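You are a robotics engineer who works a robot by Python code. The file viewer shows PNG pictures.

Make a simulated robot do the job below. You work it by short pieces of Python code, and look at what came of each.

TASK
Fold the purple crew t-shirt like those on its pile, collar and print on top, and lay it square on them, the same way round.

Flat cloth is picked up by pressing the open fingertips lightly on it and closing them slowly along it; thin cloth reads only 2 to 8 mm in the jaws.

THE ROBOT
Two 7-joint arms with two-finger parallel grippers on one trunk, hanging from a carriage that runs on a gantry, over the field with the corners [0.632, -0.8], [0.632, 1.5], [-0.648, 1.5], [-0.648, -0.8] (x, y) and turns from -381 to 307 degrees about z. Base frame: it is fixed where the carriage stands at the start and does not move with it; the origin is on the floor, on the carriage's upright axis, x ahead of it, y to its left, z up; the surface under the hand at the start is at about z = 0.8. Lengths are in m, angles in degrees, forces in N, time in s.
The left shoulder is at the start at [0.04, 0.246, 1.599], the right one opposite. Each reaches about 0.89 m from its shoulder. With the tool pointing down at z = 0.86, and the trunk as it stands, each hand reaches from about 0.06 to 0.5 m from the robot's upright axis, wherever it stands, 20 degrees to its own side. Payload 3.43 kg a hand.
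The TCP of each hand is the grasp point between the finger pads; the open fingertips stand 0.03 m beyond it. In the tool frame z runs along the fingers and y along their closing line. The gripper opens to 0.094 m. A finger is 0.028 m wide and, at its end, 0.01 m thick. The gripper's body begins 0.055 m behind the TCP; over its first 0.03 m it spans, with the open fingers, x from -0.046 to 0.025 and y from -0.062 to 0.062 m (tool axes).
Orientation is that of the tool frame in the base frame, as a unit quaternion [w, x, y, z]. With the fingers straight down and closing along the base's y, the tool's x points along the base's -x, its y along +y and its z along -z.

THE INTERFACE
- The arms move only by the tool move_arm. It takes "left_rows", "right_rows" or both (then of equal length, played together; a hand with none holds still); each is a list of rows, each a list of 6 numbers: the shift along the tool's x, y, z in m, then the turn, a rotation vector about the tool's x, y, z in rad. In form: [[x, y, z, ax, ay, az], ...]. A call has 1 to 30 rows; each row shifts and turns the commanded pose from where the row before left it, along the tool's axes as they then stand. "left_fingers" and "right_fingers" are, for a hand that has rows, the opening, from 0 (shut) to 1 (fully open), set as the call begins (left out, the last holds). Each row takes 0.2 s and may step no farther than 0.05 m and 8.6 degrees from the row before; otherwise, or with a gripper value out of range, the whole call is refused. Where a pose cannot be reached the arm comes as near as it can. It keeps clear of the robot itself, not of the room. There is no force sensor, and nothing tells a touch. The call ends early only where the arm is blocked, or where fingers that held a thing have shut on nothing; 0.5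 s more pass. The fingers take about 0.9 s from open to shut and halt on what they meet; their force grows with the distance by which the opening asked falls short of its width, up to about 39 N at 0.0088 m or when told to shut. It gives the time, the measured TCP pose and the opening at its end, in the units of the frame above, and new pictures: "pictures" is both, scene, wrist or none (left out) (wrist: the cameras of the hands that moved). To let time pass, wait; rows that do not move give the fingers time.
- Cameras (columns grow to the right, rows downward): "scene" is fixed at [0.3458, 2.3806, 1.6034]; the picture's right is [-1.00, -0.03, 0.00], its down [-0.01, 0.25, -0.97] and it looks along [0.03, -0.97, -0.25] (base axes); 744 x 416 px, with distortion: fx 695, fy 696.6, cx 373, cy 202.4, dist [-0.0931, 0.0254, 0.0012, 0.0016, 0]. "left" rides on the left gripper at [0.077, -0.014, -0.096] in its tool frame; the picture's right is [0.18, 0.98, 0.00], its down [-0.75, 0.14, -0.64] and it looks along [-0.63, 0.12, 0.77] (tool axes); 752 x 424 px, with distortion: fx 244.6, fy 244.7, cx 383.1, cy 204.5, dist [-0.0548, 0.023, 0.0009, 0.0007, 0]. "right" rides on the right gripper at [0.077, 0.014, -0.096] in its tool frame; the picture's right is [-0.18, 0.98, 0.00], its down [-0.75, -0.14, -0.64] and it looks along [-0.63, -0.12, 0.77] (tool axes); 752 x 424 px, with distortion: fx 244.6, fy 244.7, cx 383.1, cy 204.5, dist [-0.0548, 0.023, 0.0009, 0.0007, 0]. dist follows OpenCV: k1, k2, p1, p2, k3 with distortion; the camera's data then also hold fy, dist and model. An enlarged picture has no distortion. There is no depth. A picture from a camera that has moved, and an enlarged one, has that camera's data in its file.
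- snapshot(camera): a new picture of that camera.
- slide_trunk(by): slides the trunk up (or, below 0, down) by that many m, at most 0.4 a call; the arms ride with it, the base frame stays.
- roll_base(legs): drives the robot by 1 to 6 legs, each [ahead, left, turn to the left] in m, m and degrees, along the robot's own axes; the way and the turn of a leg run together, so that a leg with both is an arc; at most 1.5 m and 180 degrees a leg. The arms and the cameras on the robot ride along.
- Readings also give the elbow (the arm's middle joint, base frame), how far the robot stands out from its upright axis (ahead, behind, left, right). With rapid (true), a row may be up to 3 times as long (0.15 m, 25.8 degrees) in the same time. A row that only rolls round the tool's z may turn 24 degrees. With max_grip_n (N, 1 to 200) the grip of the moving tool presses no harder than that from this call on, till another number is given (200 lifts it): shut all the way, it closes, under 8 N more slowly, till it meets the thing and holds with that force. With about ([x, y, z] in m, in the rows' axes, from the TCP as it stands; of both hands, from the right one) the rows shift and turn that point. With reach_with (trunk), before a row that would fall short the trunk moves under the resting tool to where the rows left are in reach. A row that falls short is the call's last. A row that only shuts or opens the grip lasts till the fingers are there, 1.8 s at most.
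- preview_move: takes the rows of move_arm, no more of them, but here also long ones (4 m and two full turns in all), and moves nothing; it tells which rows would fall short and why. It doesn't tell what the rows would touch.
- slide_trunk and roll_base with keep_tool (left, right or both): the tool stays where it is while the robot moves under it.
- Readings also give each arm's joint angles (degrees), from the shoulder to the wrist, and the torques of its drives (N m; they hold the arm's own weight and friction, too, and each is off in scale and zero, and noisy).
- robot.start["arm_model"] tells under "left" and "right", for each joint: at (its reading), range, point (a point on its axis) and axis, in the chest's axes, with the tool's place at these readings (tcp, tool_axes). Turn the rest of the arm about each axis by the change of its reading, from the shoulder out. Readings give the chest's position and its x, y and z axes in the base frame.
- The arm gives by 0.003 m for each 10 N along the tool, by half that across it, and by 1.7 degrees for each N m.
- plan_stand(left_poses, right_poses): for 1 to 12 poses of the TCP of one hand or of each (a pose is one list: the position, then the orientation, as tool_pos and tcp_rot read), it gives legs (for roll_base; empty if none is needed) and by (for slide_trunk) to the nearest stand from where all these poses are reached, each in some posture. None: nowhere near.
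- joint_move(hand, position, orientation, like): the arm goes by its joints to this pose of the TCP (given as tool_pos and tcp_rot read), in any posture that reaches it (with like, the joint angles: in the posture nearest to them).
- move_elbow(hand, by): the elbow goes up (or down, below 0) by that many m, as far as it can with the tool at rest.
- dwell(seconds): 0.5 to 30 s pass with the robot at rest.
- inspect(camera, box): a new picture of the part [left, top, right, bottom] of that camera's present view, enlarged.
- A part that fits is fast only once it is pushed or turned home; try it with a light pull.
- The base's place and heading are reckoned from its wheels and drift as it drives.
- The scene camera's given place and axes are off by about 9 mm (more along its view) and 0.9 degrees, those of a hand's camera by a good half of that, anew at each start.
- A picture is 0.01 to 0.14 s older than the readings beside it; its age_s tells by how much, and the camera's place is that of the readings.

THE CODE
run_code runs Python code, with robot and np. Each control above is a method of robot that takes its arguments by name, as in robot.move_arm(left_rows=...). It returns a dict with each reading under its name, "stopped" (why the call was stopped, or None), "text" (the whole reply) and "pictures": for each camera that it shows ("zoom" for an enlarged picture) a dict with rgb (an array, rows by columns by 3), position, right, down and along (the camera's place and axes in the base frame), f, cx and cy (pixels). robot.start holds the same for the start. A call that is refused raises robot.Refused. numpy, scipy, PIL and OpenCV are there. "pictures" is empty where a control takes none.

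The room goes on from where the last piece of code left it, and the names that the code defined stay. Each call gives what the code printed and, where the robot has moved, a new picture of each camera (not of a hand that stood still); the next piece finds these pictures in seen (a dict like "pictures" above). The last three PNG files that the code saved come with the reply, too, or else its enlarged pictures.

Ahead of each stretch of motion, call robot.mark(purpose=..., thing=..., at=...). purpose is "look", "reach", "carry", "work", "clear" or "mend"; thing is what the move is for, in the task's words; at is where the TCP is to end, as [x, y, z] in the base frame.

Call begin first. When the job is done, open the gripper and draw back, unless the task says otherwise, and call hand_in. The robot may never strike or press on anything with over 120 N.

Request:
begin()

```text
The code runs in /workdir/runs/start0.
t: 0.0
left_tool_pos: [0.4467, 0.1225, 1.033]
left_tcp_rot: [0.0, 0.001, 1.0, -0.001]
left_finger_gap: 0.0939
left_joint angles: [5.4, -1.8, -17.3, 82.5, 3.2, -88.2, 14.0]
left_joint torques: [10.36, -4.24, 0.09, 9.43, -0.08, -0.03, 0.0]
left_elbow: [0.102, 0.226, 1.265]
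right_tool_pos: [0.4323, -0.2459, 1.1067]
right_tcp_rot: [0.0, 0.0, 1.0, -0.001]
right_finger_gap: 0.0939
right_joint angles: [0.0, 0.8, -1.4, 100.7, 3.8, -100.7, -2.3]
right_joint torques: [12.32, 0.96, -0.18, 9.82, -0.02, -0.01, -0.02]
right_elbow: [0.072, -0.25, 1.26]
trunk travel left (down, up): [-0.752, 0.029]
robot x, y, heading: [-0.0002, -0.0043, -0.1]
stands out: [0.49, 0.09, 0.3, 0.31]
chest position: [-0.0, 0.0001, 1.5991]
chest axes: [[1.0, 0.0, 0.0], [0.0, 1.0, 0.0], [0.0, 0.0, 1.0]]
at 0 s; pictures: scene, right, left
```

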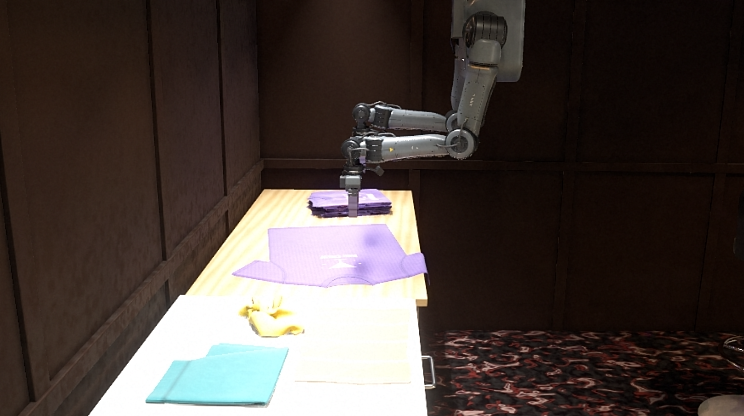

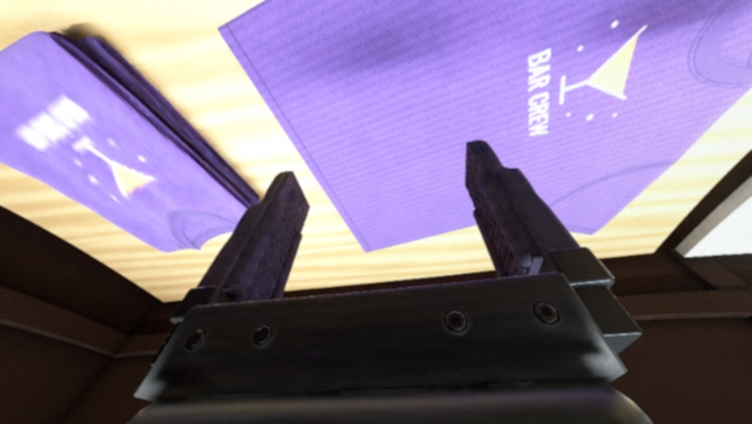

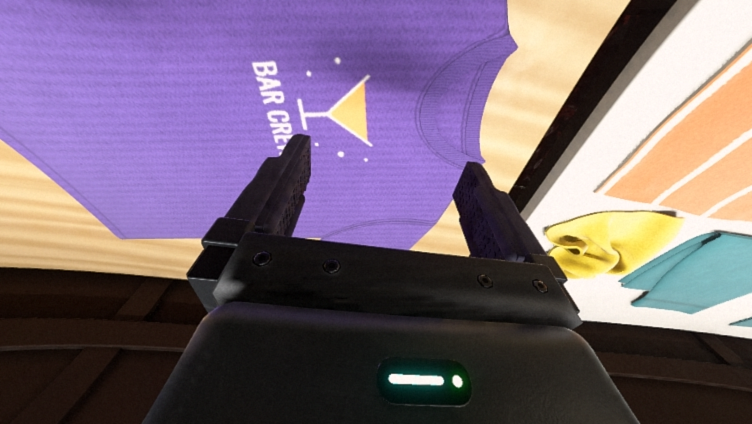

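```python
import numpy as np, cv2, json
from PIL import Image
print(robot.start.keys())
for k,v in robot.start['pictures'].items():
    print(k,{a:(b if a!='rgb' else b.shape) for a,b in v.items()})
print(robot.start['arm_model'])
r=robot.inspect(camera='scene',box=[290,175,414,245])
Image.fromarray(r['pictures']['zoom']['rgb']).save('a.png')
print({a:(b if a!='rgb' else b.shape) for a,b in r['pictures']['zoom'].items()})
r2=robot.inspect(camera='scene',box=[215,180,445,310])
Image.fromarray(r2['pictures']['zoom']['rgb']).save('b.png')
r3=robot.inspect(camera='right',box=[0,10,300,290])
Image.fromarray(r3['pictures']['zoom']['rgb']).save('c.png')
```

```text
dict_keys(['stopped', 'text', 't', 'left_tool_pos', 'left_tcp_rot', 'left_finger_gap', 'left_joint angles', 'left_joint torques', 'left_elbow', 'right_tool_pos', 'right_tcp_rot', 'right_finger_gap', 'right_joint angles', 'right_joint torques', 'right_elbow', 'trunk travel left (down, up)', 'robot x, y, heading', 'stands out', 'chest position', 'chest axes', 'pictures', 'arm_model'])
scene {'position': array([0.3458, 2.3806, 1.6034]), 'right': array([-0.9995, -0.0314,  0.    ]), 'down': array([-0.0077,  0.2458, -0.9693]), 'along': array([ 0.0304, -0.9688, -0.2459]), 'f': 695.0, 'cx': 373.0, 'cy': 202.4, 'fy': 696.6, 'dist': array([-0.0931,  0.0254,  0.0012,  0.0016,  0.    ]), 'model': 'radial', 'age_s': 0.117, 'rgb': (416, 744, 3)}
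right {'position': array([ 0.3554, -0.2313,  1.2021]), 'right': array([ 1.842e-01,  9.829e-01, -8.000e-04]), 'down': array([ 0.7532, -0.1407,  0.6426]), 'along': array([ 0.6315, -0.1189, -0.7661]), 'f': 244.6, 'cx': 383.1, 'cy': 204.5, 'fy': 244.7, 'dist': array([-0.0548,  0.023 ,  0.0009,  0.0007,  0.    ]), 'model': 'radial', 'age_s': 0.027, 'rgb': (424, 752, 3)}
left {'position': array([0.3698, 0.1085, 1.1298]), 'right': array([-1.815e-01,  9.834e-01, -5.000e-04]), 'down': array([0.7538, 0.1394, 0.6422]), 'along': array([ 0.6316,  0.1163, -0.7666]), 'f': 244.6, 'cx': 383.1, 'cy': 204.5, 'fy': 244.7, 'dist': array([-0.0548,  0.023 ,  0.0009,  0.0007,  0.    ]), 'model': 'radial', 'age_s': 0.055, 'rgb': (424, 752, 3)}
{'left': {'at': [5.44, -1.85, -17.27, 82.55, 3.24, -88.24, 14.02], 'range': [[-66.0, 170.0], [-23.0, 147.0], [-147.0, 147.0], [2.0, 144.0], [-84.0, 84.0], [-115.0, 115.0], [-172.0, 172.0]], 'point': [[0.04, 0.1732, 0.0], [0.04, 0.2462, 0.0], [0.0496, 0.2429, -0.1011], [0.1018, 0.226, -0.334], [0.3709, 0.1417, -0.3737], [0.4466, 0.1227, -0.376], [0.4467, 0.1226, -0.431]], 'axis': [[0.0, -1.0, 0.0], [0.9955, 0.0, 0.0947], [-0.0947, 0.0322, 0.995], [-0.2985, -0.9544, 0.0025], [0.0293, -0.0065, 0.9996], [-0.2441, -0.9698, 0.0008], [-0.0006, 0.001, 1.0]], 'slides': [False, False, False, False, False, False, False], 'tcp': [0.4467, 0.1225, -0.566], 'tool_axes': [[-1.0, 0.0019, -0.0006], [0.0019, 1.0, -0.001], [0.0006, -0.001, -1.0]]}, 'right': {'at': [0.05, 0.78, -1.43, 100.67, 3.76, -100.68, -2.31], 'range': [[-66.0, 170.0], [-23.0, 147.0], [-147.0, 147.0], [2.0, 144.0], [-84.0, 84.0], [-115.0, 115.0], [-172.0, 172.0]], 'point': [[0.04, -0.1732, 0.0], [0.04, -0.2462, 0.0], [0.0401, -0.2476, -0.1016], [0.0715, -0.25, -0.3387], [0.3554, -0.2426, -0.3169], [0.4321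, -0.2457, -0.3024], [0.4322, -0.2457, -0.3574]], 'axis': [[0.0, -1.0, 0.0], [-1.0, 0.0, -0.0008], [0.0008, -0.0136, -0.9999], [0.0249, -0.9996, 0.0136], [0.1859, -0.0088, -0.9825], [-0.0396, -0.9992, 0.0014], [0.0008, -0.0014, -1.0]], 'slides': [False, False, False, False, False, False, False], 'tcp': [0.4323, -0.2459, -0.4924], 'tool_axes': [[-1.0, -0.0007, -0.0008], [-0.0007, 1.0, -0.0014], [0.0008, -0.0014, -1.0]]}}
{'position': array([0.3458, 2.3806, 1.6034]), 'right': array([-0.9995, -0.0314,  0.    ]), 'down': array([-0.0077,  0.2458, -0.9693]), 'along': array([ 0.0304, -0.9688, -0.2459]), 'f': 4140.6, 'cx': 497.6, 'cy': 163.4, 'age_s': 0.117, 'rgb': (417, 744, 3)}
at 0 s; pictures: a.png, b.png, c.png
```

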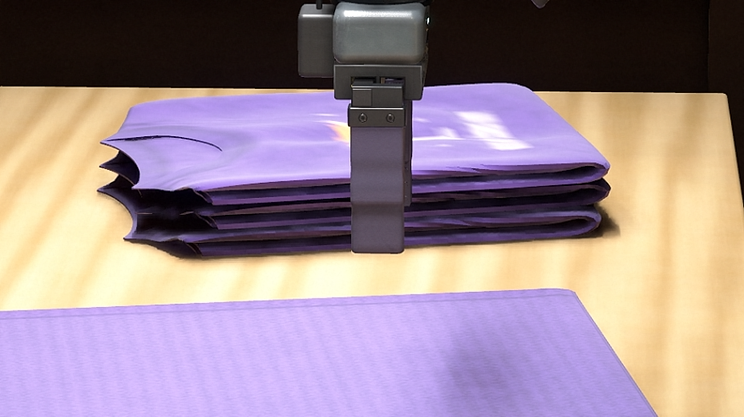

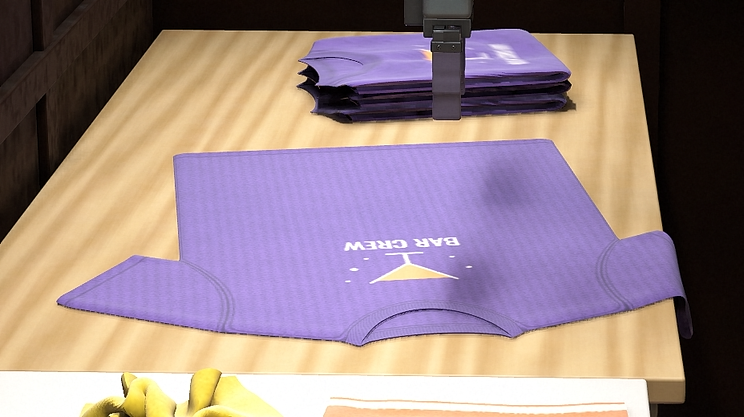

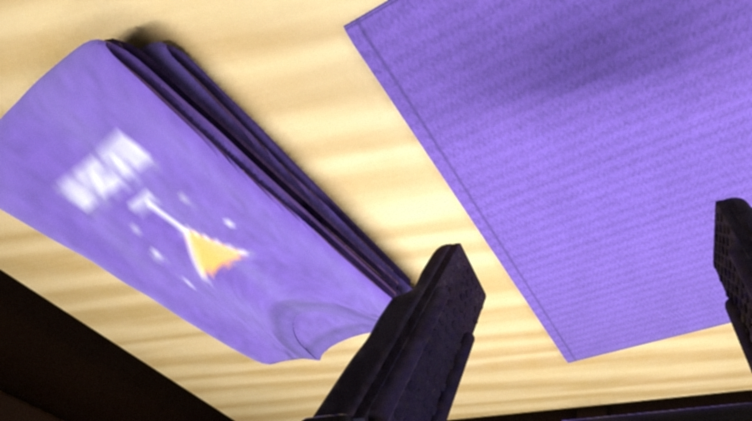

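```python
def K(c): return np.array([[c['f'],0,c['cx']],[0,c.get('fy',c['f']),c['cy']],[0,0,1.]])
def Rm(c): return np.array([c['right'],c['down'],c['along']],float)
def dist(c): return np.array(c.get('dist',np.zeros(5)),float)
def ray(c,uv):
    p=cv2.undistortPointsIter(np.array([[uv]],float),K(c),dist(c),None,None,(cv2.TERM_CRITERIA_COUNT|cv2.TERM_CRITERIA_EPS,50,1e-9))[0,0]
    d=Rm(c).T@np.array([p[0],p[1],1.]); return d/np.linalg.norm(d)
def onz(c,uv,z=0.8):
    d=ray(c,uv); o=np.array(c['position']); return o+d*(z-o[2])/d[2]
def proj(c,P):
    P=np.atleast_2d(np.array(P,float)); q=(P-np.array(c['position']))@Rm(c).T
    x=q[:,0]/q[:,2]; y=q[:,1]/q[:,2]; r2=x*x+y*y; k=dist(c)
    s=1+k[0]*r2+k[1]*r2**2
    xd=x*s+2*k[2]*x*y+k[3]*(r2+2*x*x); yd=y*s+k[2]*(r2+2*y*y)+2*k[3]*x*y
    uv=np.stack([c['f']*xd+c['cx'],c.get('fy',c['f'])*yd+c['cy']],1)
    uv[q[:,2]<0.01]=-1e4
    return uv
def tri(obs):
    A=np.zeros((3,3));b=np.zeros(3)
    for c,uv in obs:
        d=ray(c,uv);M=np.eye(3)-np.outer(d,d);A+=M;b+=M@np.array(c['position'])
    P=np.linalg.solve(A,b)
    return P,[np.round(proj(c,P)[0]-uv,1) for c,uv in obs]
def top(c,z=0.8,xr=(0.0,1.0),yr=(-0.9,0.5),res=0.0012,grid=0.1,name=None):
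    # picture: up=+x, left=+y
    xs=np.arange(xr[1],xr[0],-res); ys=np.arange(yr[1],yr[0],-res)
    X,Y=np.meshgrid(xs,ys,indexing='ij')
    uv=proj(c,np.stack([X.ravel(),Y.ravel(),np.full(X.size,z)],1)).reshape(X.shape+(2,)).astype(np.float32)
    im=cv2.remap(np.ascontiguousarray(c['rgb']),uv[...,0],uv[...,1],cv2.INTER_CUBIC)
    if grid:
        ov=im.copy()
        for x in np.arange(np.ceil(xr[0]/grid)*grid,xr[1],grid):
            r=int(round((xr[1]-x)/res)); cv2.line(ov,(0,r),(im.shape[1],r),(0,160,0),1); cv2.putText(im,'%.2f'%x,(2,r-2),0,0.4,(255,0,0),1); cv2.putText(ov,'%.2f'%x,(2,r-2),0,0.4,(255,0,0),1)
        for y in np.arange(np.ceil(yr[0]/grid)*grid,yr[1],grid):
            cc=int(round((yr[1]-y)/res)); cv2.line(ov,(cc,0),(cc,im.shape[0]),(0,160,0),1); cv2.putText(im,'%.2f'%y,(cc+2,12),0,0.4,(255,0,0),1); cv2.putText(ov,'%.2f'%y,(cc+2,12),0,0.4,(255,0,0),1)
        im=cv2.addWeighted(im,0.55,ov,0.45,0)
    if name: Image.fromarray(im).save(name)
    return im
S0=robot.start['pictures']
zb=r2['pictures']['zoom']; za=r['pictures']['zoom']; zc=r3['pictures']['zoom']
top(zb,name='a.png');top(S0['right'],name='b.png');top(S0['left'],name='c.png')
```

```text
at 0 s; pictures: a.png, b.png, c.png
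```

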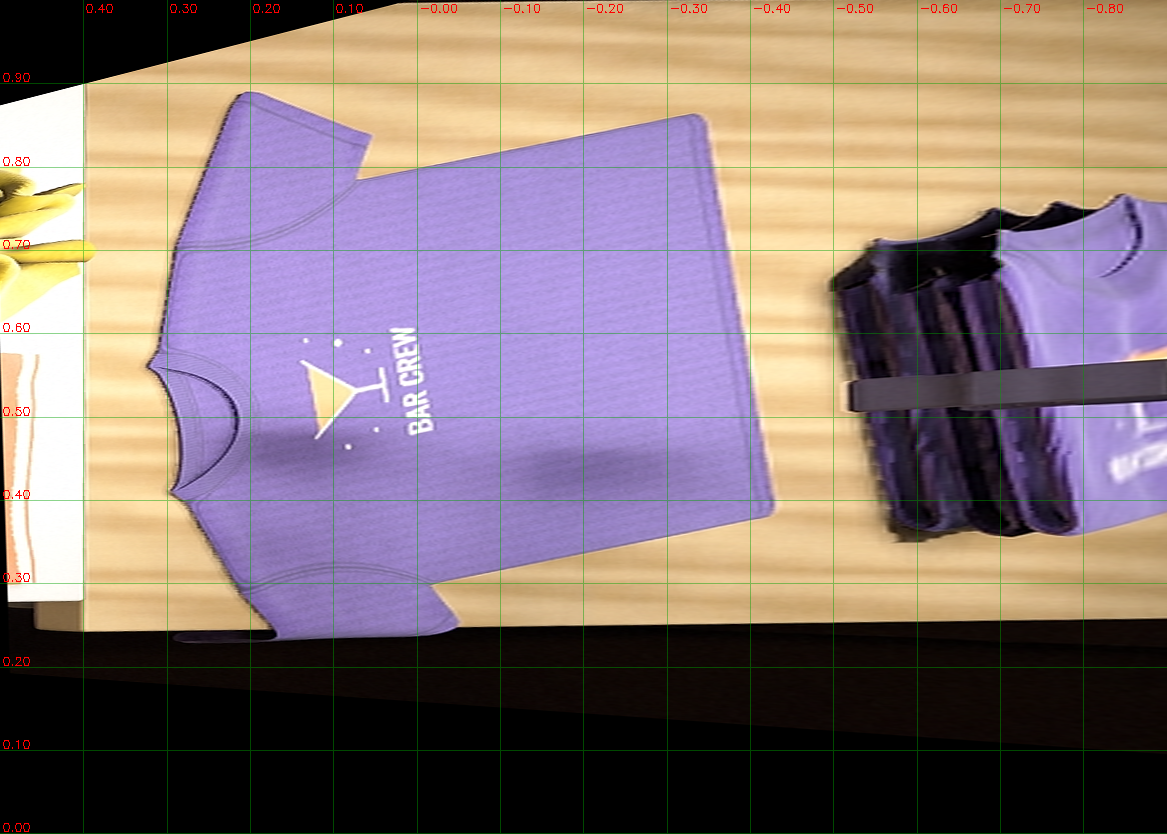

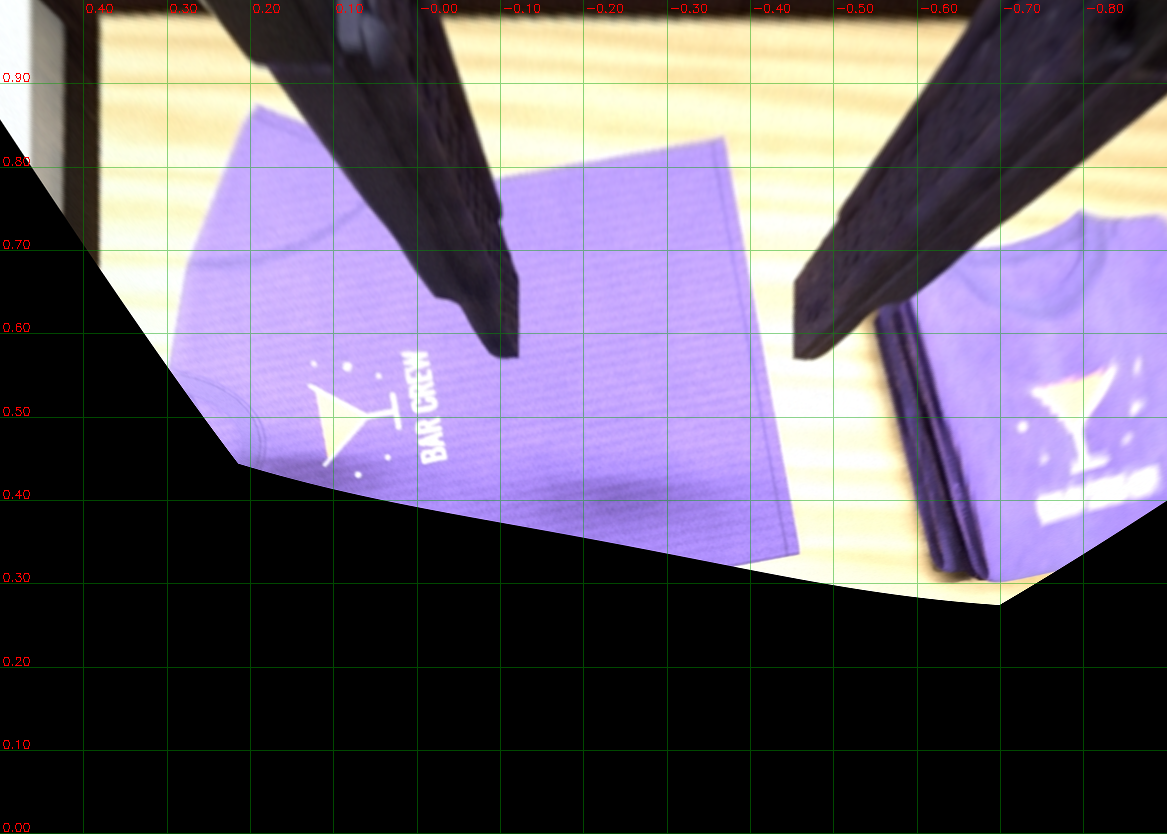

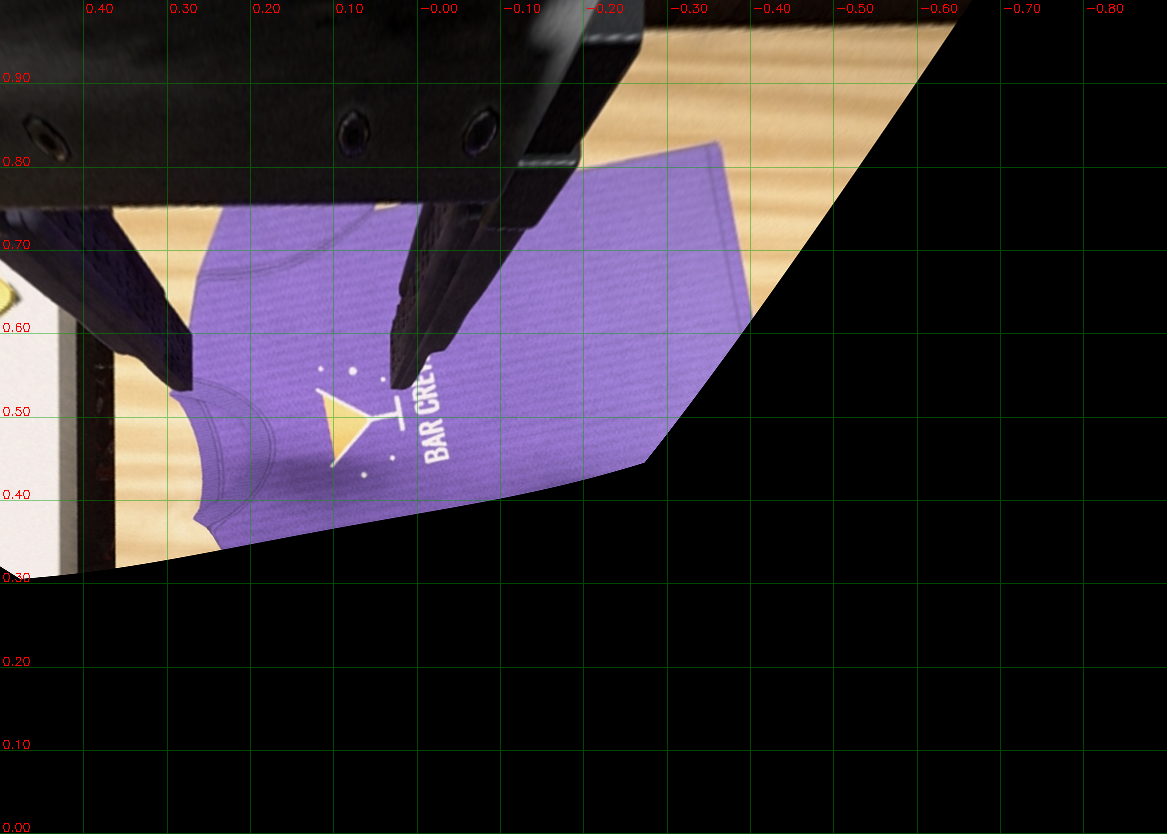

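```python
def zoom(cam,box,name=None):
    z=robot.inspect(camera=cam,box=[int(b) for b in box])['pictures']['zoom']
    if name: Image.fromarray(z['rgb']).save(name)
    return z
z1=zoom('scene',[315,240,439,310]); z2=zoom('scene',[225,240,349,310]); z3=zoom('left',[400,10,560,180]); z4=zoom('right',[20,10,180,110]);z5=zoom('right',[130,160,290,270])
z6=zoom('scene',[300,183,362,222]); z7=zoom('scene',[345,183,407,222])
def stack(ims,name,cols=2):
    h=max(i.shape[0] for i in ims); w=max(i.shape[1] for i in ims)
    rows=(len(ims)+cols-1)//cols
    o=np.zeros((h*rows,w*cols,3),np.uint8)
    for k,i in enumerate(ims): o[(k//cols)*h:(k//cols)*h+i.shape[0],(k%cols)*w:(k%cols)*w+i.shape[1]]=i
    Image.fromarray(o).save(name)
def gam(im,g=0.5): return (255*(im/255.)**g).astype(np.uint8)
stack([z1['rgb'],z2['rgb']],'a.png');stack([z3['rgb'],gam(z4['rgb']),z5['rgb']],'b.png');stack([gam(z6['rgb']),gam(z7['rgb'])],'c.png')
```

```text
at 0 s; pictures: a.png, b.png, c.png
```

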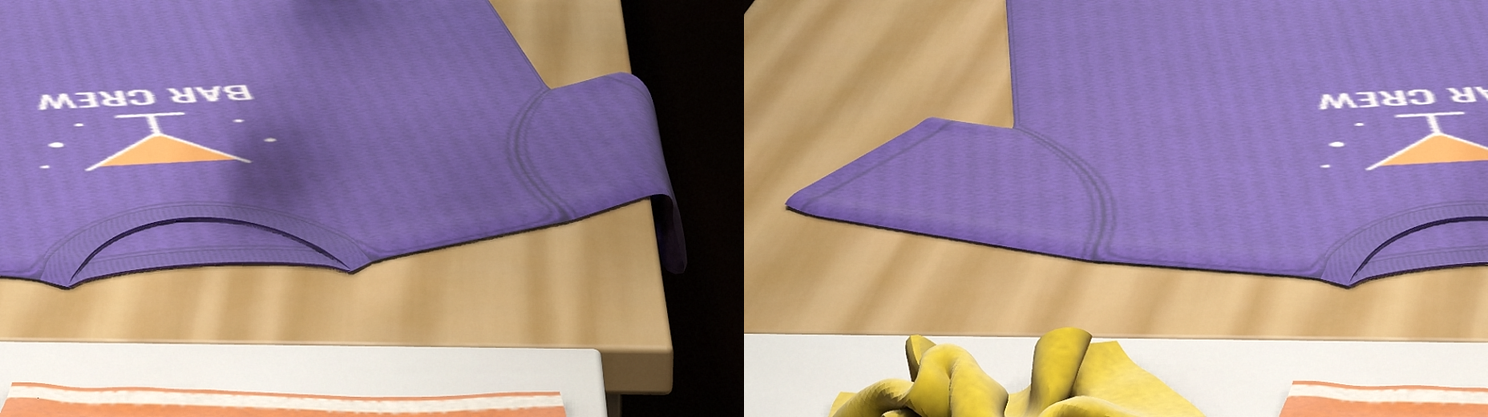

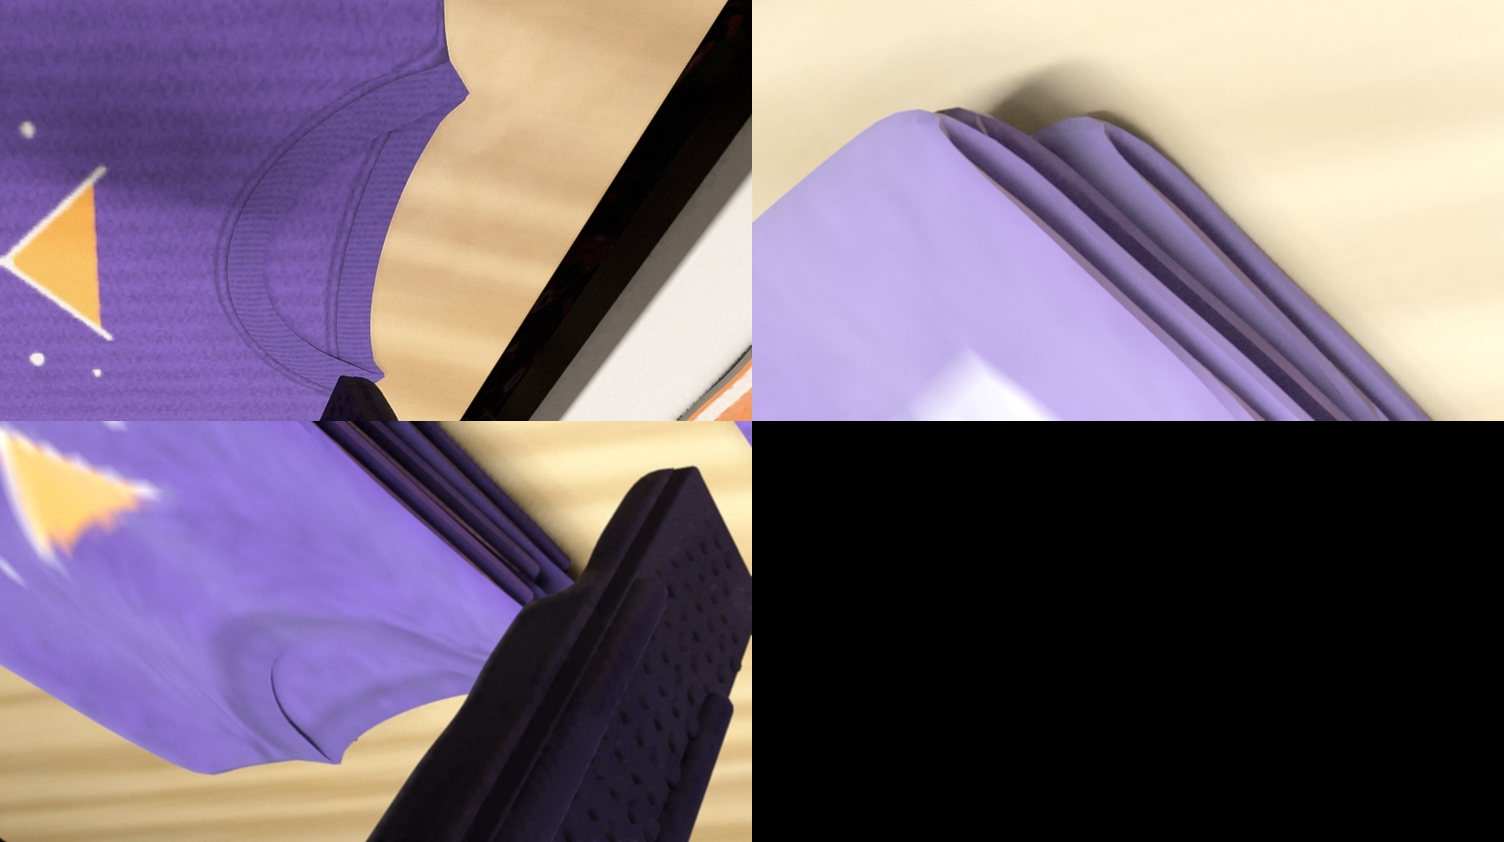

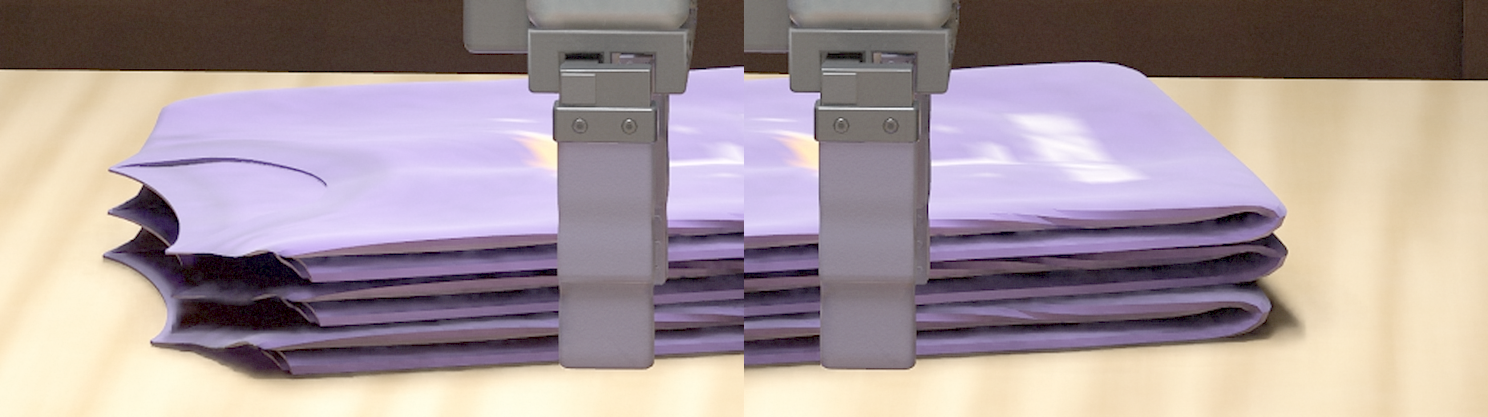

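```python
def gridim(z,step=50):
    im=z['rgb'].copy() if isinstance(z,dict) else z.copy()
    ov=im.copy()
    for x in range(0,im.shape[1],step): cv2.line(ov,(x,0),(x,im.shape[0]),(0,200,0),1)
    for y in range(0,im.shape[0],step): cv2.line(ov,(0,y),(im.shape[1],y),(0,200,0),1)
    return cv2.addWeighted(im,0.75,ov,0.25,0)
def up(c,name,s=2):
    Image.fromarray(cv2.resize(c['rgb'],None,fx=s,fy=s,interpolation=cv2.INTER_CUBIC)).save(name)
up(S0['right'],'a.png');up(S0['left'],'b.png');up(zb,'c.png')
def blobs(c,box,thr=None):
    im=c['rgb'][box[1]:box[3],box[0]:box[2]].astype(float)
    g=im[...,1]; bg=cv2.medianBlur(g.astype(np.uint8),21).astype(float)
    d=g-bg; t=thr or d.max()*0.35
    n,l,st,ce=cv2.connectedComponentsWithStats((d>t).astype(np.uint8))
    out=[]
    for i in range(1,n):
        m=l==i; w=d*m; yy,xx=np.mgrid[:d.shape[0],:d.shape[1]]
        out.append((round((w*xx).sum()/w.sum()+box[0],1),round((w*yy).sum()/w.sum()+box[1],1),int(m.sum())))
    return out
print(blobs(S0['right'],[570,10,660,130]));print(blobs(S0['left'],[300,50,380,170]));print(blobs(zb,[335,250,485,290]))
```

```text
[(np.float64(614.2), np.float64(23.7), 39), (np.float64(636.0), np.float64(36.2), 118), (np.float64(579.9), np.float64(47.9), 21), (np.float64(579.2), np.float64(84.3), 84), (np.float64(621.3), np.float64(96.1), 34), (np.float64(589.5), np.float64(116.7), 29), (np.float64(614.1), np.float64(114.7), 7)]
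[(np.float64(337.2), np.float64(60.1), 32), (np.float64(308.2), np.float64(73.2), 23), (np.float64(362.3), np.float64(81.8), 85), (np.float64(300.4), np.float64(101.6), 11), (np.float64(312.7), np.float64(116.7), 188), (np.float64(365.0), np.float64(139.4), 74), (np.float64(316.3), np.float64(144.0), 11), (np.float64(340.4), np.float64(153.7), 31), (np.float64(365.4), np.float64(159.4), 13)]
[(np.float64(346.0), np.float64(250.0), 3), (np.float64(403.5), np.float64(254.3), 88), (np.float64(451.5), np.float64(256.0), 6), (np.float64(365.8), np.float64(258.4), 9), (np.float64(468.5), np.float64(266.4), 12), (np.float64(353.6), np.float64(269.0), 20), (np.float64(437.7), np.float64(274.2), 152), (np.float64(384.8), np.float64(277.1), 122), (np.float64(347.6), np.float64(280.9), 7)]
at 0 s; pictures: a.png, b.png, c.png
```

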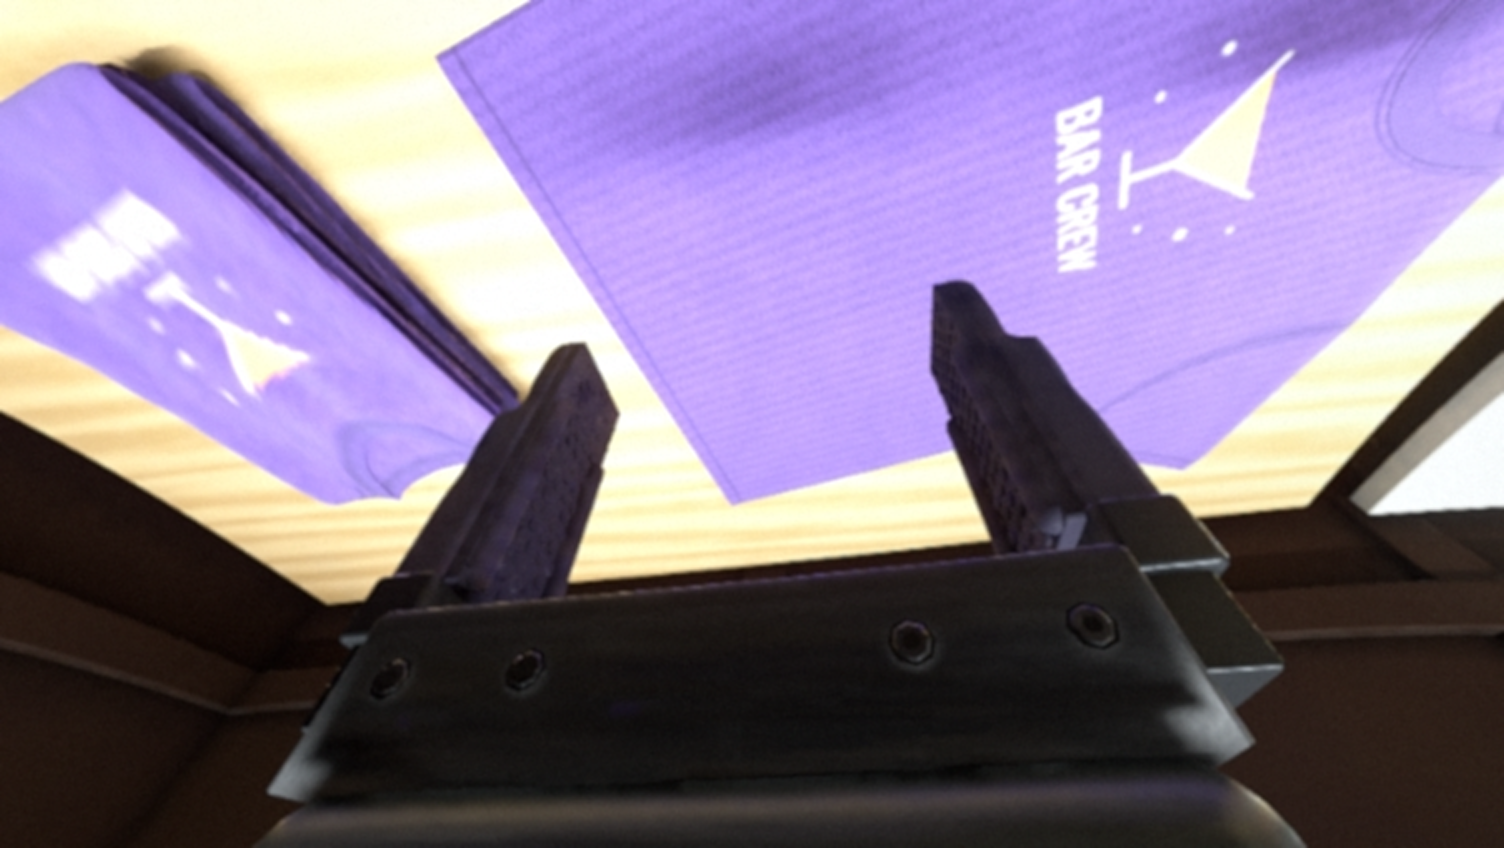

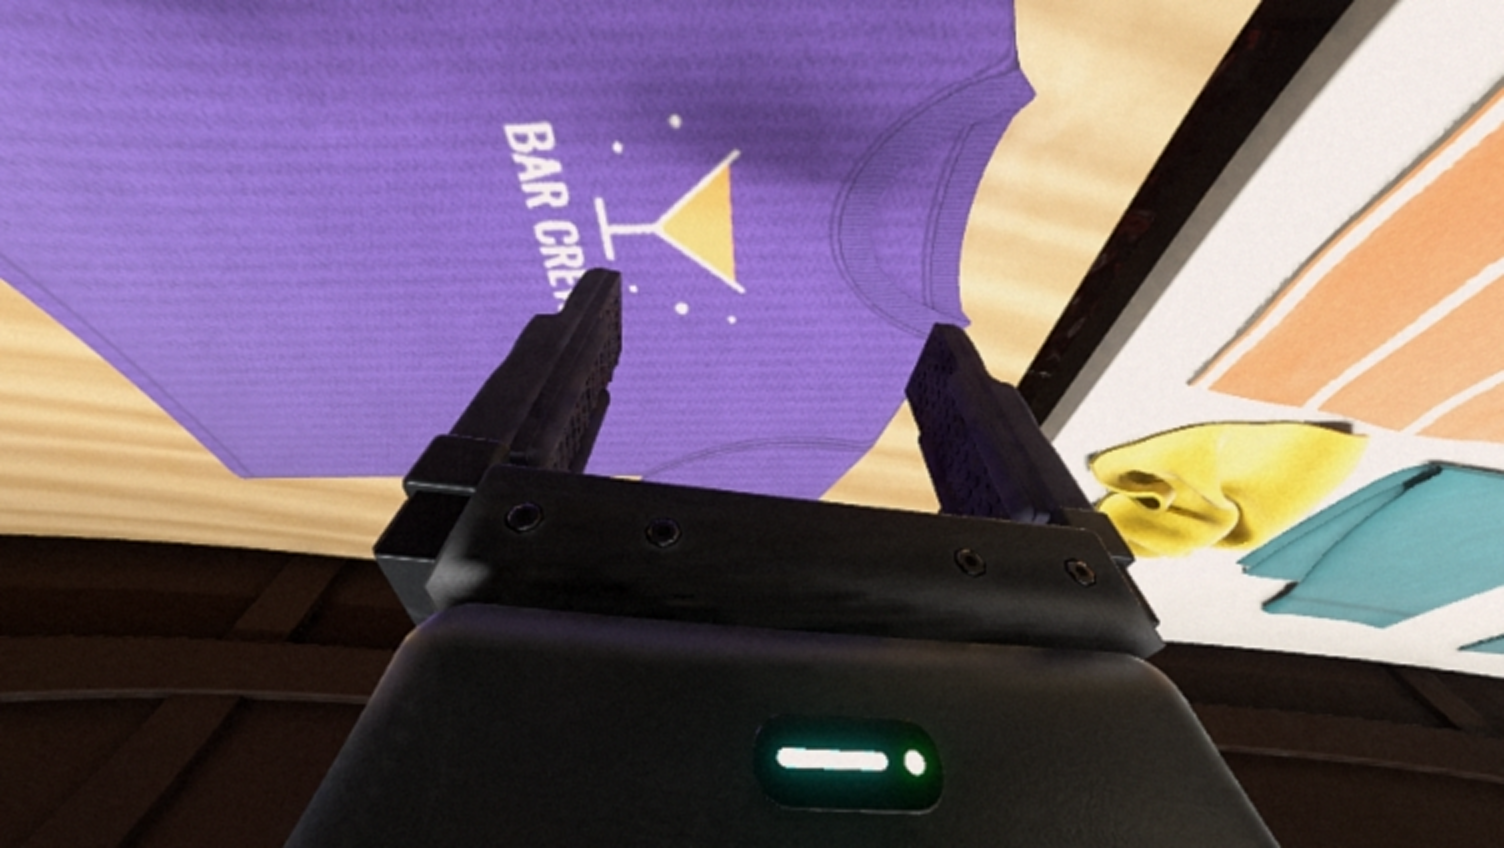

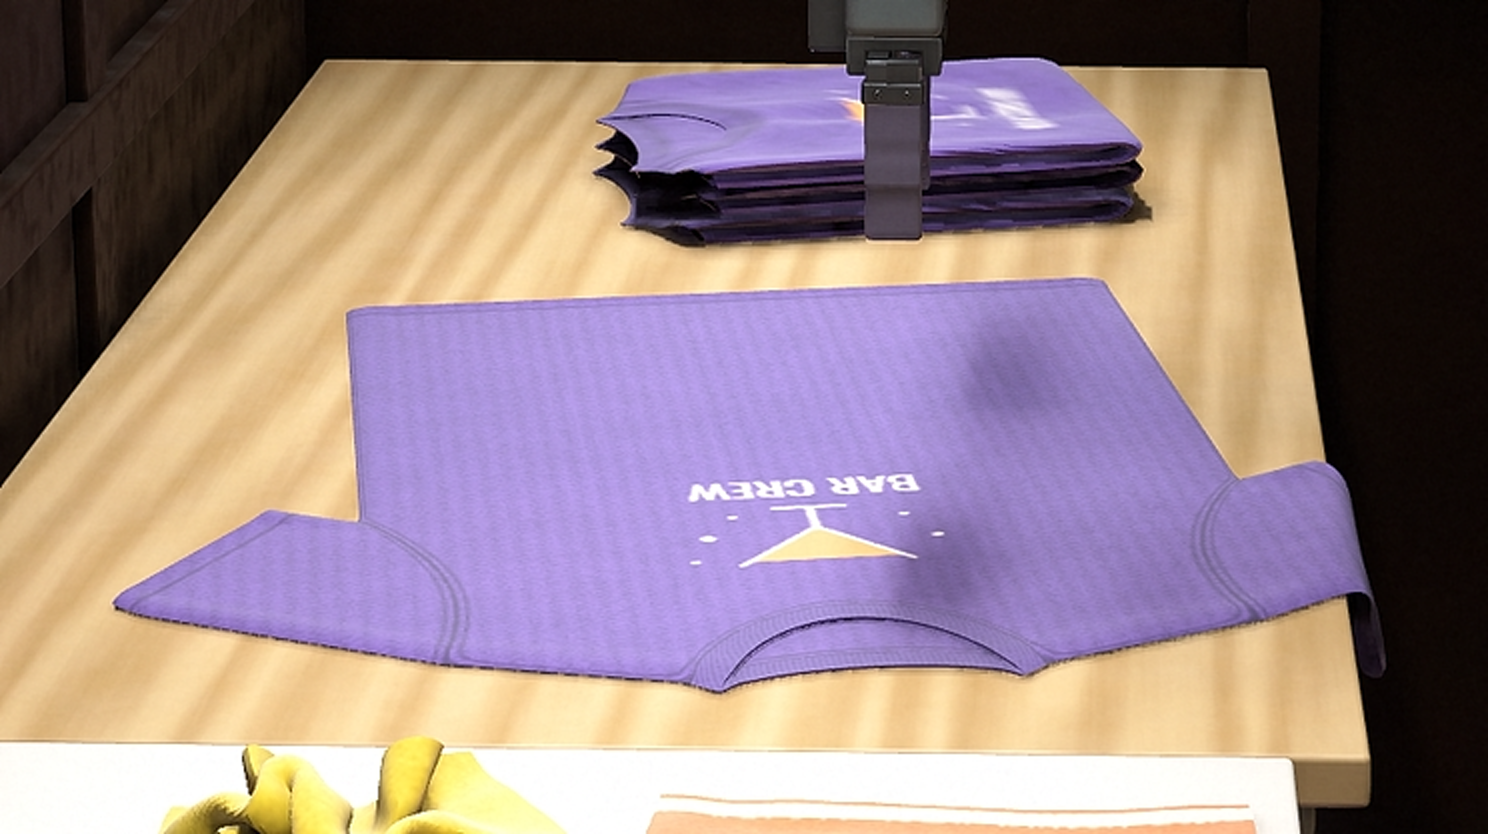

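```python
from scipy.optimize import least_squares
from scipy.spatial.transform import Rotation as Rot, Slerp
def q2R(q): return Rot.from_quat([q[1],q[2],q[3],q[0]]).as_matrix()
def h(p): return ((p[0]+.5)/2-.5,(p[1]+.5)/2-.5)
def corr(c,d):
    R=Rm(c); u,_,vt=np.linalg.svd(R); R=u@vt
    R2=Rot.from_rotvec(d[3:6]).as_matrix()@R
    o=dict(c); o['position']=np.array(c['position'])+R.T@d[:3]; o['right'],o['down'],o['along']=R2; return o
VIEWS={'R0':('right',S0['right']),'L0':('left',S0['left']),'zb':('scene',zb)}
OBS={
'dA':{'R0':(614.2,23.7),'L0':(337.2,60.1),'zb':(468.5,266.4)},
'dB':{'R0':(579.9,47.9),'L0':(308.2,73.2),'zb':(451.5,256.0)},
'dC':{'R0':(568,114.3),'L0':(316.3,144.0),'zb':(365.8,258.4)},
'dD':{'R0':(589.5,116.7),'L0':(340.4,153.7),'zb':(353.6,269.0)},
'dE':{'R0':(614.1,114.7),'L0':(365.4,159.4),'zb':(347.6,280.9)},
'hemN':{'R0':h((437,57)),'zb':h((1104,281))},
'hemF':{'R0':h((734,505)),'L0':h((244,478)),'zb':h((346,313))},
'tipF':{'R0':h((1186,470)),'zb':h((113,604))},
'pitF':{'L0':h((641,479)),'zb':h((360,521))},
'colF':{'L0':h((971,322)),'zb':h((722,690))},
'colN':{'L0':h((1036,95)),'zb':h((1027,673))},
'shF':{'R0':h((1343,327)),'L0':h((873,446)),'zb':h((452,662))},
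'tabF':{'R0':h((328,604)),'zb':h((325,60))},
'PcolR':{'R0':h((400,498)),'zb':h((596,122))},
'PfoldL':{'R0':h((103,66)),'zb':h((1142,148))},
'PshR':{'R0':h((330,503)),'zb':h((630,82))},
}
FLAT={k:0.003 for k in ['dA','dB','dC','dD','dE','hemN','hemF','tipF','pitF','colF','colN','shF']}; FLAT['tabF']=0.0
st=robot.start
def toolpt(s,hand,p): return np.array(s[hand+'_tool_pos'])+q2R(s[hand+'_tcp_rot'])@np.array(p)
KNOWN=[('zb',toolpt(st,'left',[0,0.055,0.03]),h((893,239)),2.0),
('R0',toolpt(st,'right',[0.013,-0.047,0.03]),h((583,343)),3),('R0',toolpt(st,'right',[0.013,0.047,0.03]),h((934,286)),3),
('R0',toolpt(st,'right',[-0.013,-0.047,0.03]),h((618,412)),3),('R0',toolpt(st,'right',[-0.013,0.047,0.03]),h((931,372)),3),
('L0',toolpt(st,'left',[0.013,-0.047,0.03]),h((621,271)),3),('L0',toolpt(st,'left',[0.013,0.047,0.03]),h((933,324)),3),('L0',toolpt(st,'left',[-0.013,0.047,0.03]),h((905,392)),3)]
for v,P,uv,s in KNOWN: print(v,proj(VIEWS[v][1],P)[0].round(1),uv)
def BA(zprior=(0.8,0.01),verbose=True):
    names=list(OBS); cams=['scene','left','right']
    x0=np.concatenate([np.zeros(18),[0.8]]+[tri([(VIEWS[v][1],uv) for v,uv in OBS[n].items()])[0] if len(OBS[n])>1 else onz(VIEWS[list(OBS[n])[0]][1],list(OBS[n].values())[0]) for n in names])
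    def f(x):
        D={c:x[6*i:6*i+6] for i,c in enumerate(cams)}; zt=x[18]; res=[]
        C={v:corr(c,D[k]) for v,(k,c) in VIEWS.items()}
        for i,n in enumerate(names):
            P=x[19+3*i:22+3*i]
            for v,uv in OBS[n].items():
                s=0.5 if n[0]=='d' else (1.0 if n[0]!='P' else 2.0)
                if VIEWS[v][0]=='scene': s*=1.5
                res+=list((proj(C[v],P)[0]-uv)/s)
            if n in FLAT: res.append((P[2]-zt-FLAT[n])/0.001)
        for v,P,uv,s in KNOWN: res+=list((proj(C[v],P)[0]-uv)/s)
        res+=list(D['scene'][:3]/np.array([0.006,0.006,0.012]))+list(D['scene'][3:]/np.radians(0.6))
        for c in ['left','right']: res+=list(D[c][:3]/0.003)+list(D[c][3:]/np.radians(0.35))
        res.append((zt-zprior[0])/zprior[1])
        return np.array(res)
    s=least_squares(f,x0,loss='soft_l1',x_scale=0.01); x=s.x
    cov=np.linalg.inv(s.jac.T@s.jac)
    D={c:x[6*i:6*i+6] for i,c in enumerate(cams)}; PT={n:x[19+3*i:22+3*i] for i,n in enumerate(names)}
    if verbose:
        print('cost',s.cost,'zt',x[18].round(4),np.sqrt(cov[18,18]).round(4))
        for c in cams: print(c,(D[c][:3]*1000).round(1),np.degrees(D[c][3:]).round(2))
        for n in names: print(n,PT[n].round(4),[np.round(proj(corr(VIEWS[v][1],D[VIEWS[v][0]]),PT[n])[0]-uv,1).tolist() for v,uv in OBS[n].items()])
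    return D,x[18],PT
D,ZT,PT=BA()
```

```text
zb [480.  110.3] (446.25, 119.25)
R0 [300.8 164.5] (291.25, 171.25)
R0 [462.9 136.8] (466.75, 142.75)
R0 [316.3 198.2] (308.75, 205.75)
R0 [462.1 176. ] (465.25, 185.75)
L0 [303.4 135.9] (310.25, 135.25)
L0 [464.3 163. ] (466.25, 161.75)
L0 [449.1 196.7] (452.25, 195.75)
cost 16.277753800125588 zt 0.7986 0.002
scene [ 2.5 -5.8  3.5] [-0.05 -0.79 -0.06]
left [-2.4  1.  -2.8] [-0.06  0.05 -0.39]
right [ 1.5 -5.2  8.6] [-0.03 -0.    0.21]
dA [0.4292 0.062  0.8018] [[-0.0, 0.1], [0.1, -0.1], [0.1, 0.1]]
dB [0.4495 0.0277 0.8019] [[-0.0, 0.1], [0.1, -0.1], [0.0, 0.1]]
dC [0.5443 0.0386 0.8019] [[-0.0, 0.0], [-0.0, 0.0], [0.1, 0.3]]
dD [0.5545 0.0747 0.8019] [[-0.0, 0.0], [-0.0, 0.2], [0.3, 0.3]]
dE [0.5578 0.1131 0.8019] [[-0.0, -0.1], [-0.0, 0.2], [0.2, 0.3]]
hemN [ 0.3384 -0.451   0.8014] [[0.0, -0.2], [-0.6, -0.7]]
hemF [ 0.8252 -0.3598  0.8015] [[-0.2, 0.2], [0.2, 0.1], [0.3, -0.1]]
tipF [0.8585 0.1836 0.8016] [[-0.0, -0.4], [-0.3, -0.2]]
pitF [0.7508 0.0474 0.8017] [[0.1, -0.7], [-0.5, -0.3]]
colF [0.5279 0.2969 0.8011] [[0.1, 0.5], [0.5, -0.7]]
colN [0.3775 0.2689 0.8011] [[0.2, -0.3], [-1.0, -1.0]]
shF [0.6709 0.2561 0.8006] [[1.4, -2.4], [-3.7, 0.2], [-1.5, -2.1]]
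tabF [ 0.9632 -1.0846  0.7986] [[-0.1, -0.1], [-0.2, 0.2]]
PcolR [ 0.704  -0.7252  0.8381] [[-0.0, 0.2], [0.2, 0.2]]
PfoldL [ 0.3147 -0.6137  0.8497] [[-0.1, -0.4], [-2.3, 0.3]]
PshR [ 0.6861 -0.7948  0.8509] [[-0.0, 0.4], [0.4, 0.5]]
at 0 s; pictures: none, as the robot has not moved
```

```python
zbC=corr(zb,D['scene']); R0=corr(S0['right'],D['right']); L0=corr(S0['left'],D['left']); zaC=corr(za,D['scene'])
top(zbC,0.801,xr=(0.1,1.0),yr=(-0.55,0.45),res=0.001,name='a.png')
stack([top(R0,0.852,xr=(0.2,0.8),yr=(-1.0,-0.45),res=0.0008,grid=0.05),top(zaC,0.852,xr=(0.2,0.8),yr=(-1.0,-0.45),res=0.0008,grid=0.05)],'b.png')
hemM=(PT['hemN']+PT['hemF'])/2; colM=(PT['colN']+PT['colF'])/2
eu=(hemM-colM)[:2]; Lsh=np.linalg.norm(eu); eu/=Lsh; ev=np.array([-eu[1],eu[0]])
print('len',Lsh,'eu',eu,'ev',ev,np.degrees(np.arctan2(ev[1],ev[0])),'w',np.linalg.norm(PT['hemN']-PT['hemF']))
def uv_(P): d=np.array(P)[:2]-colM[:2]; return np.array([d@eu,d@ev]).round(4)
for n in PT:
    if n in FLAT: print(n,uv_(PT[n]))
for n,p in {'cuffF':(272,511),'pitN':(1238,479),'shN':(1258,620),'tabN1':(1268,69),'tabN2':(1370,760)}.items(): P=onz(zbC,h(p),0.801 if n[0]!='t' else 0.799); print(n,P.round(3),uv_(P))
# pile
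for n,p in {'foldL_top':(1142,148),'foldR_top':(1050,60),'shL':(700,172),'colL':(640,171),'colR':(596,122),'shR':(630,82)}.items(): print(n,[onz(zbC,h(p),z).round(3) for z in (0.84,0.85,0.855)])
print('bottom',onz(zbC,h((705,245)),0.8).round(3),onz(zbC,h((1110,222)),0.8).round(3))
```

```text
len 0.7002824845134158 eu [ 0.18428482 -0.98287288] ev [0.98287288 0.18428482] 10.619438704464843 w 0.4952566230226595
dA [ 0.2128 -0.0639]
dB [ 0.2503 -0.0503]
dC [0.257  0.0449]
dD [0.2234 0.0616]
dE [0.1862 0.0719]
hemN [ 0.7002 -0.2476]
hemF [0.7003 0.2476]
tipF [0.1724 0.3805]
pitF [0.2864 0.2496]
colF [0.0001 0.0765]
colN [-0.0001 -0.0765]
shF [0.0666 0.2095]
tabF [1.4382 0.2497]
cuffF [0.802 0.031 0.801] [0.3123 0.2971]
pitN [ 0.261 -0.039  0.801] [ 0.2811 -0.2477]
shN [0.257 0.192 0.801] [ 0.0534 -0.2087]
tabN1 [ 0.207 -1.074  0.799] [ 1.2887 -0.4919]
tabN2 [0.21  0.378 0.799] [-0.1384 -0.2212]
foldL_top [array([ 0.311, -0.654,  0.84 ]), array([ 0.312, -0.614,  0.85 ]), array([ 0.312, -0.594,  0.855])]
foldR_top [array([ 0.379, -0.925,  0.84 ]), array([ 0.379, -0.882,  0.85 ]), array([ 0.378, -0.861,  0.855])]
shL [array([ 0.616, -0.578,  0.84 ]), array([ 0.613, -0.54 ,  0.85 ]), array([ 0.611, -0.52 ,  0.855])]
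colL [array([ 0.658, -0.58 ,  0.84 ]), array([ 0.654, -0.541,  0.85 ]), array([ 0.651, -0.522,  0.855])]
colR [array([ 0.703, -0.719,  0.84 ]), array([ 0.699, -0.679,  0.85 ]), array([ 0.696, -0.659,  0.855])]
shR [array([ 0.692, -0.844,  0.84 ]), array([ 0.687, -0.802,  0.85 ]), array([ 0.685, -0.781,  0.855])]
bottom [ 0.609 -0.534  0.8  ] [ 0.333 -0.601  0.8  ]
at 0 s; pictures: a.png, b.png
```

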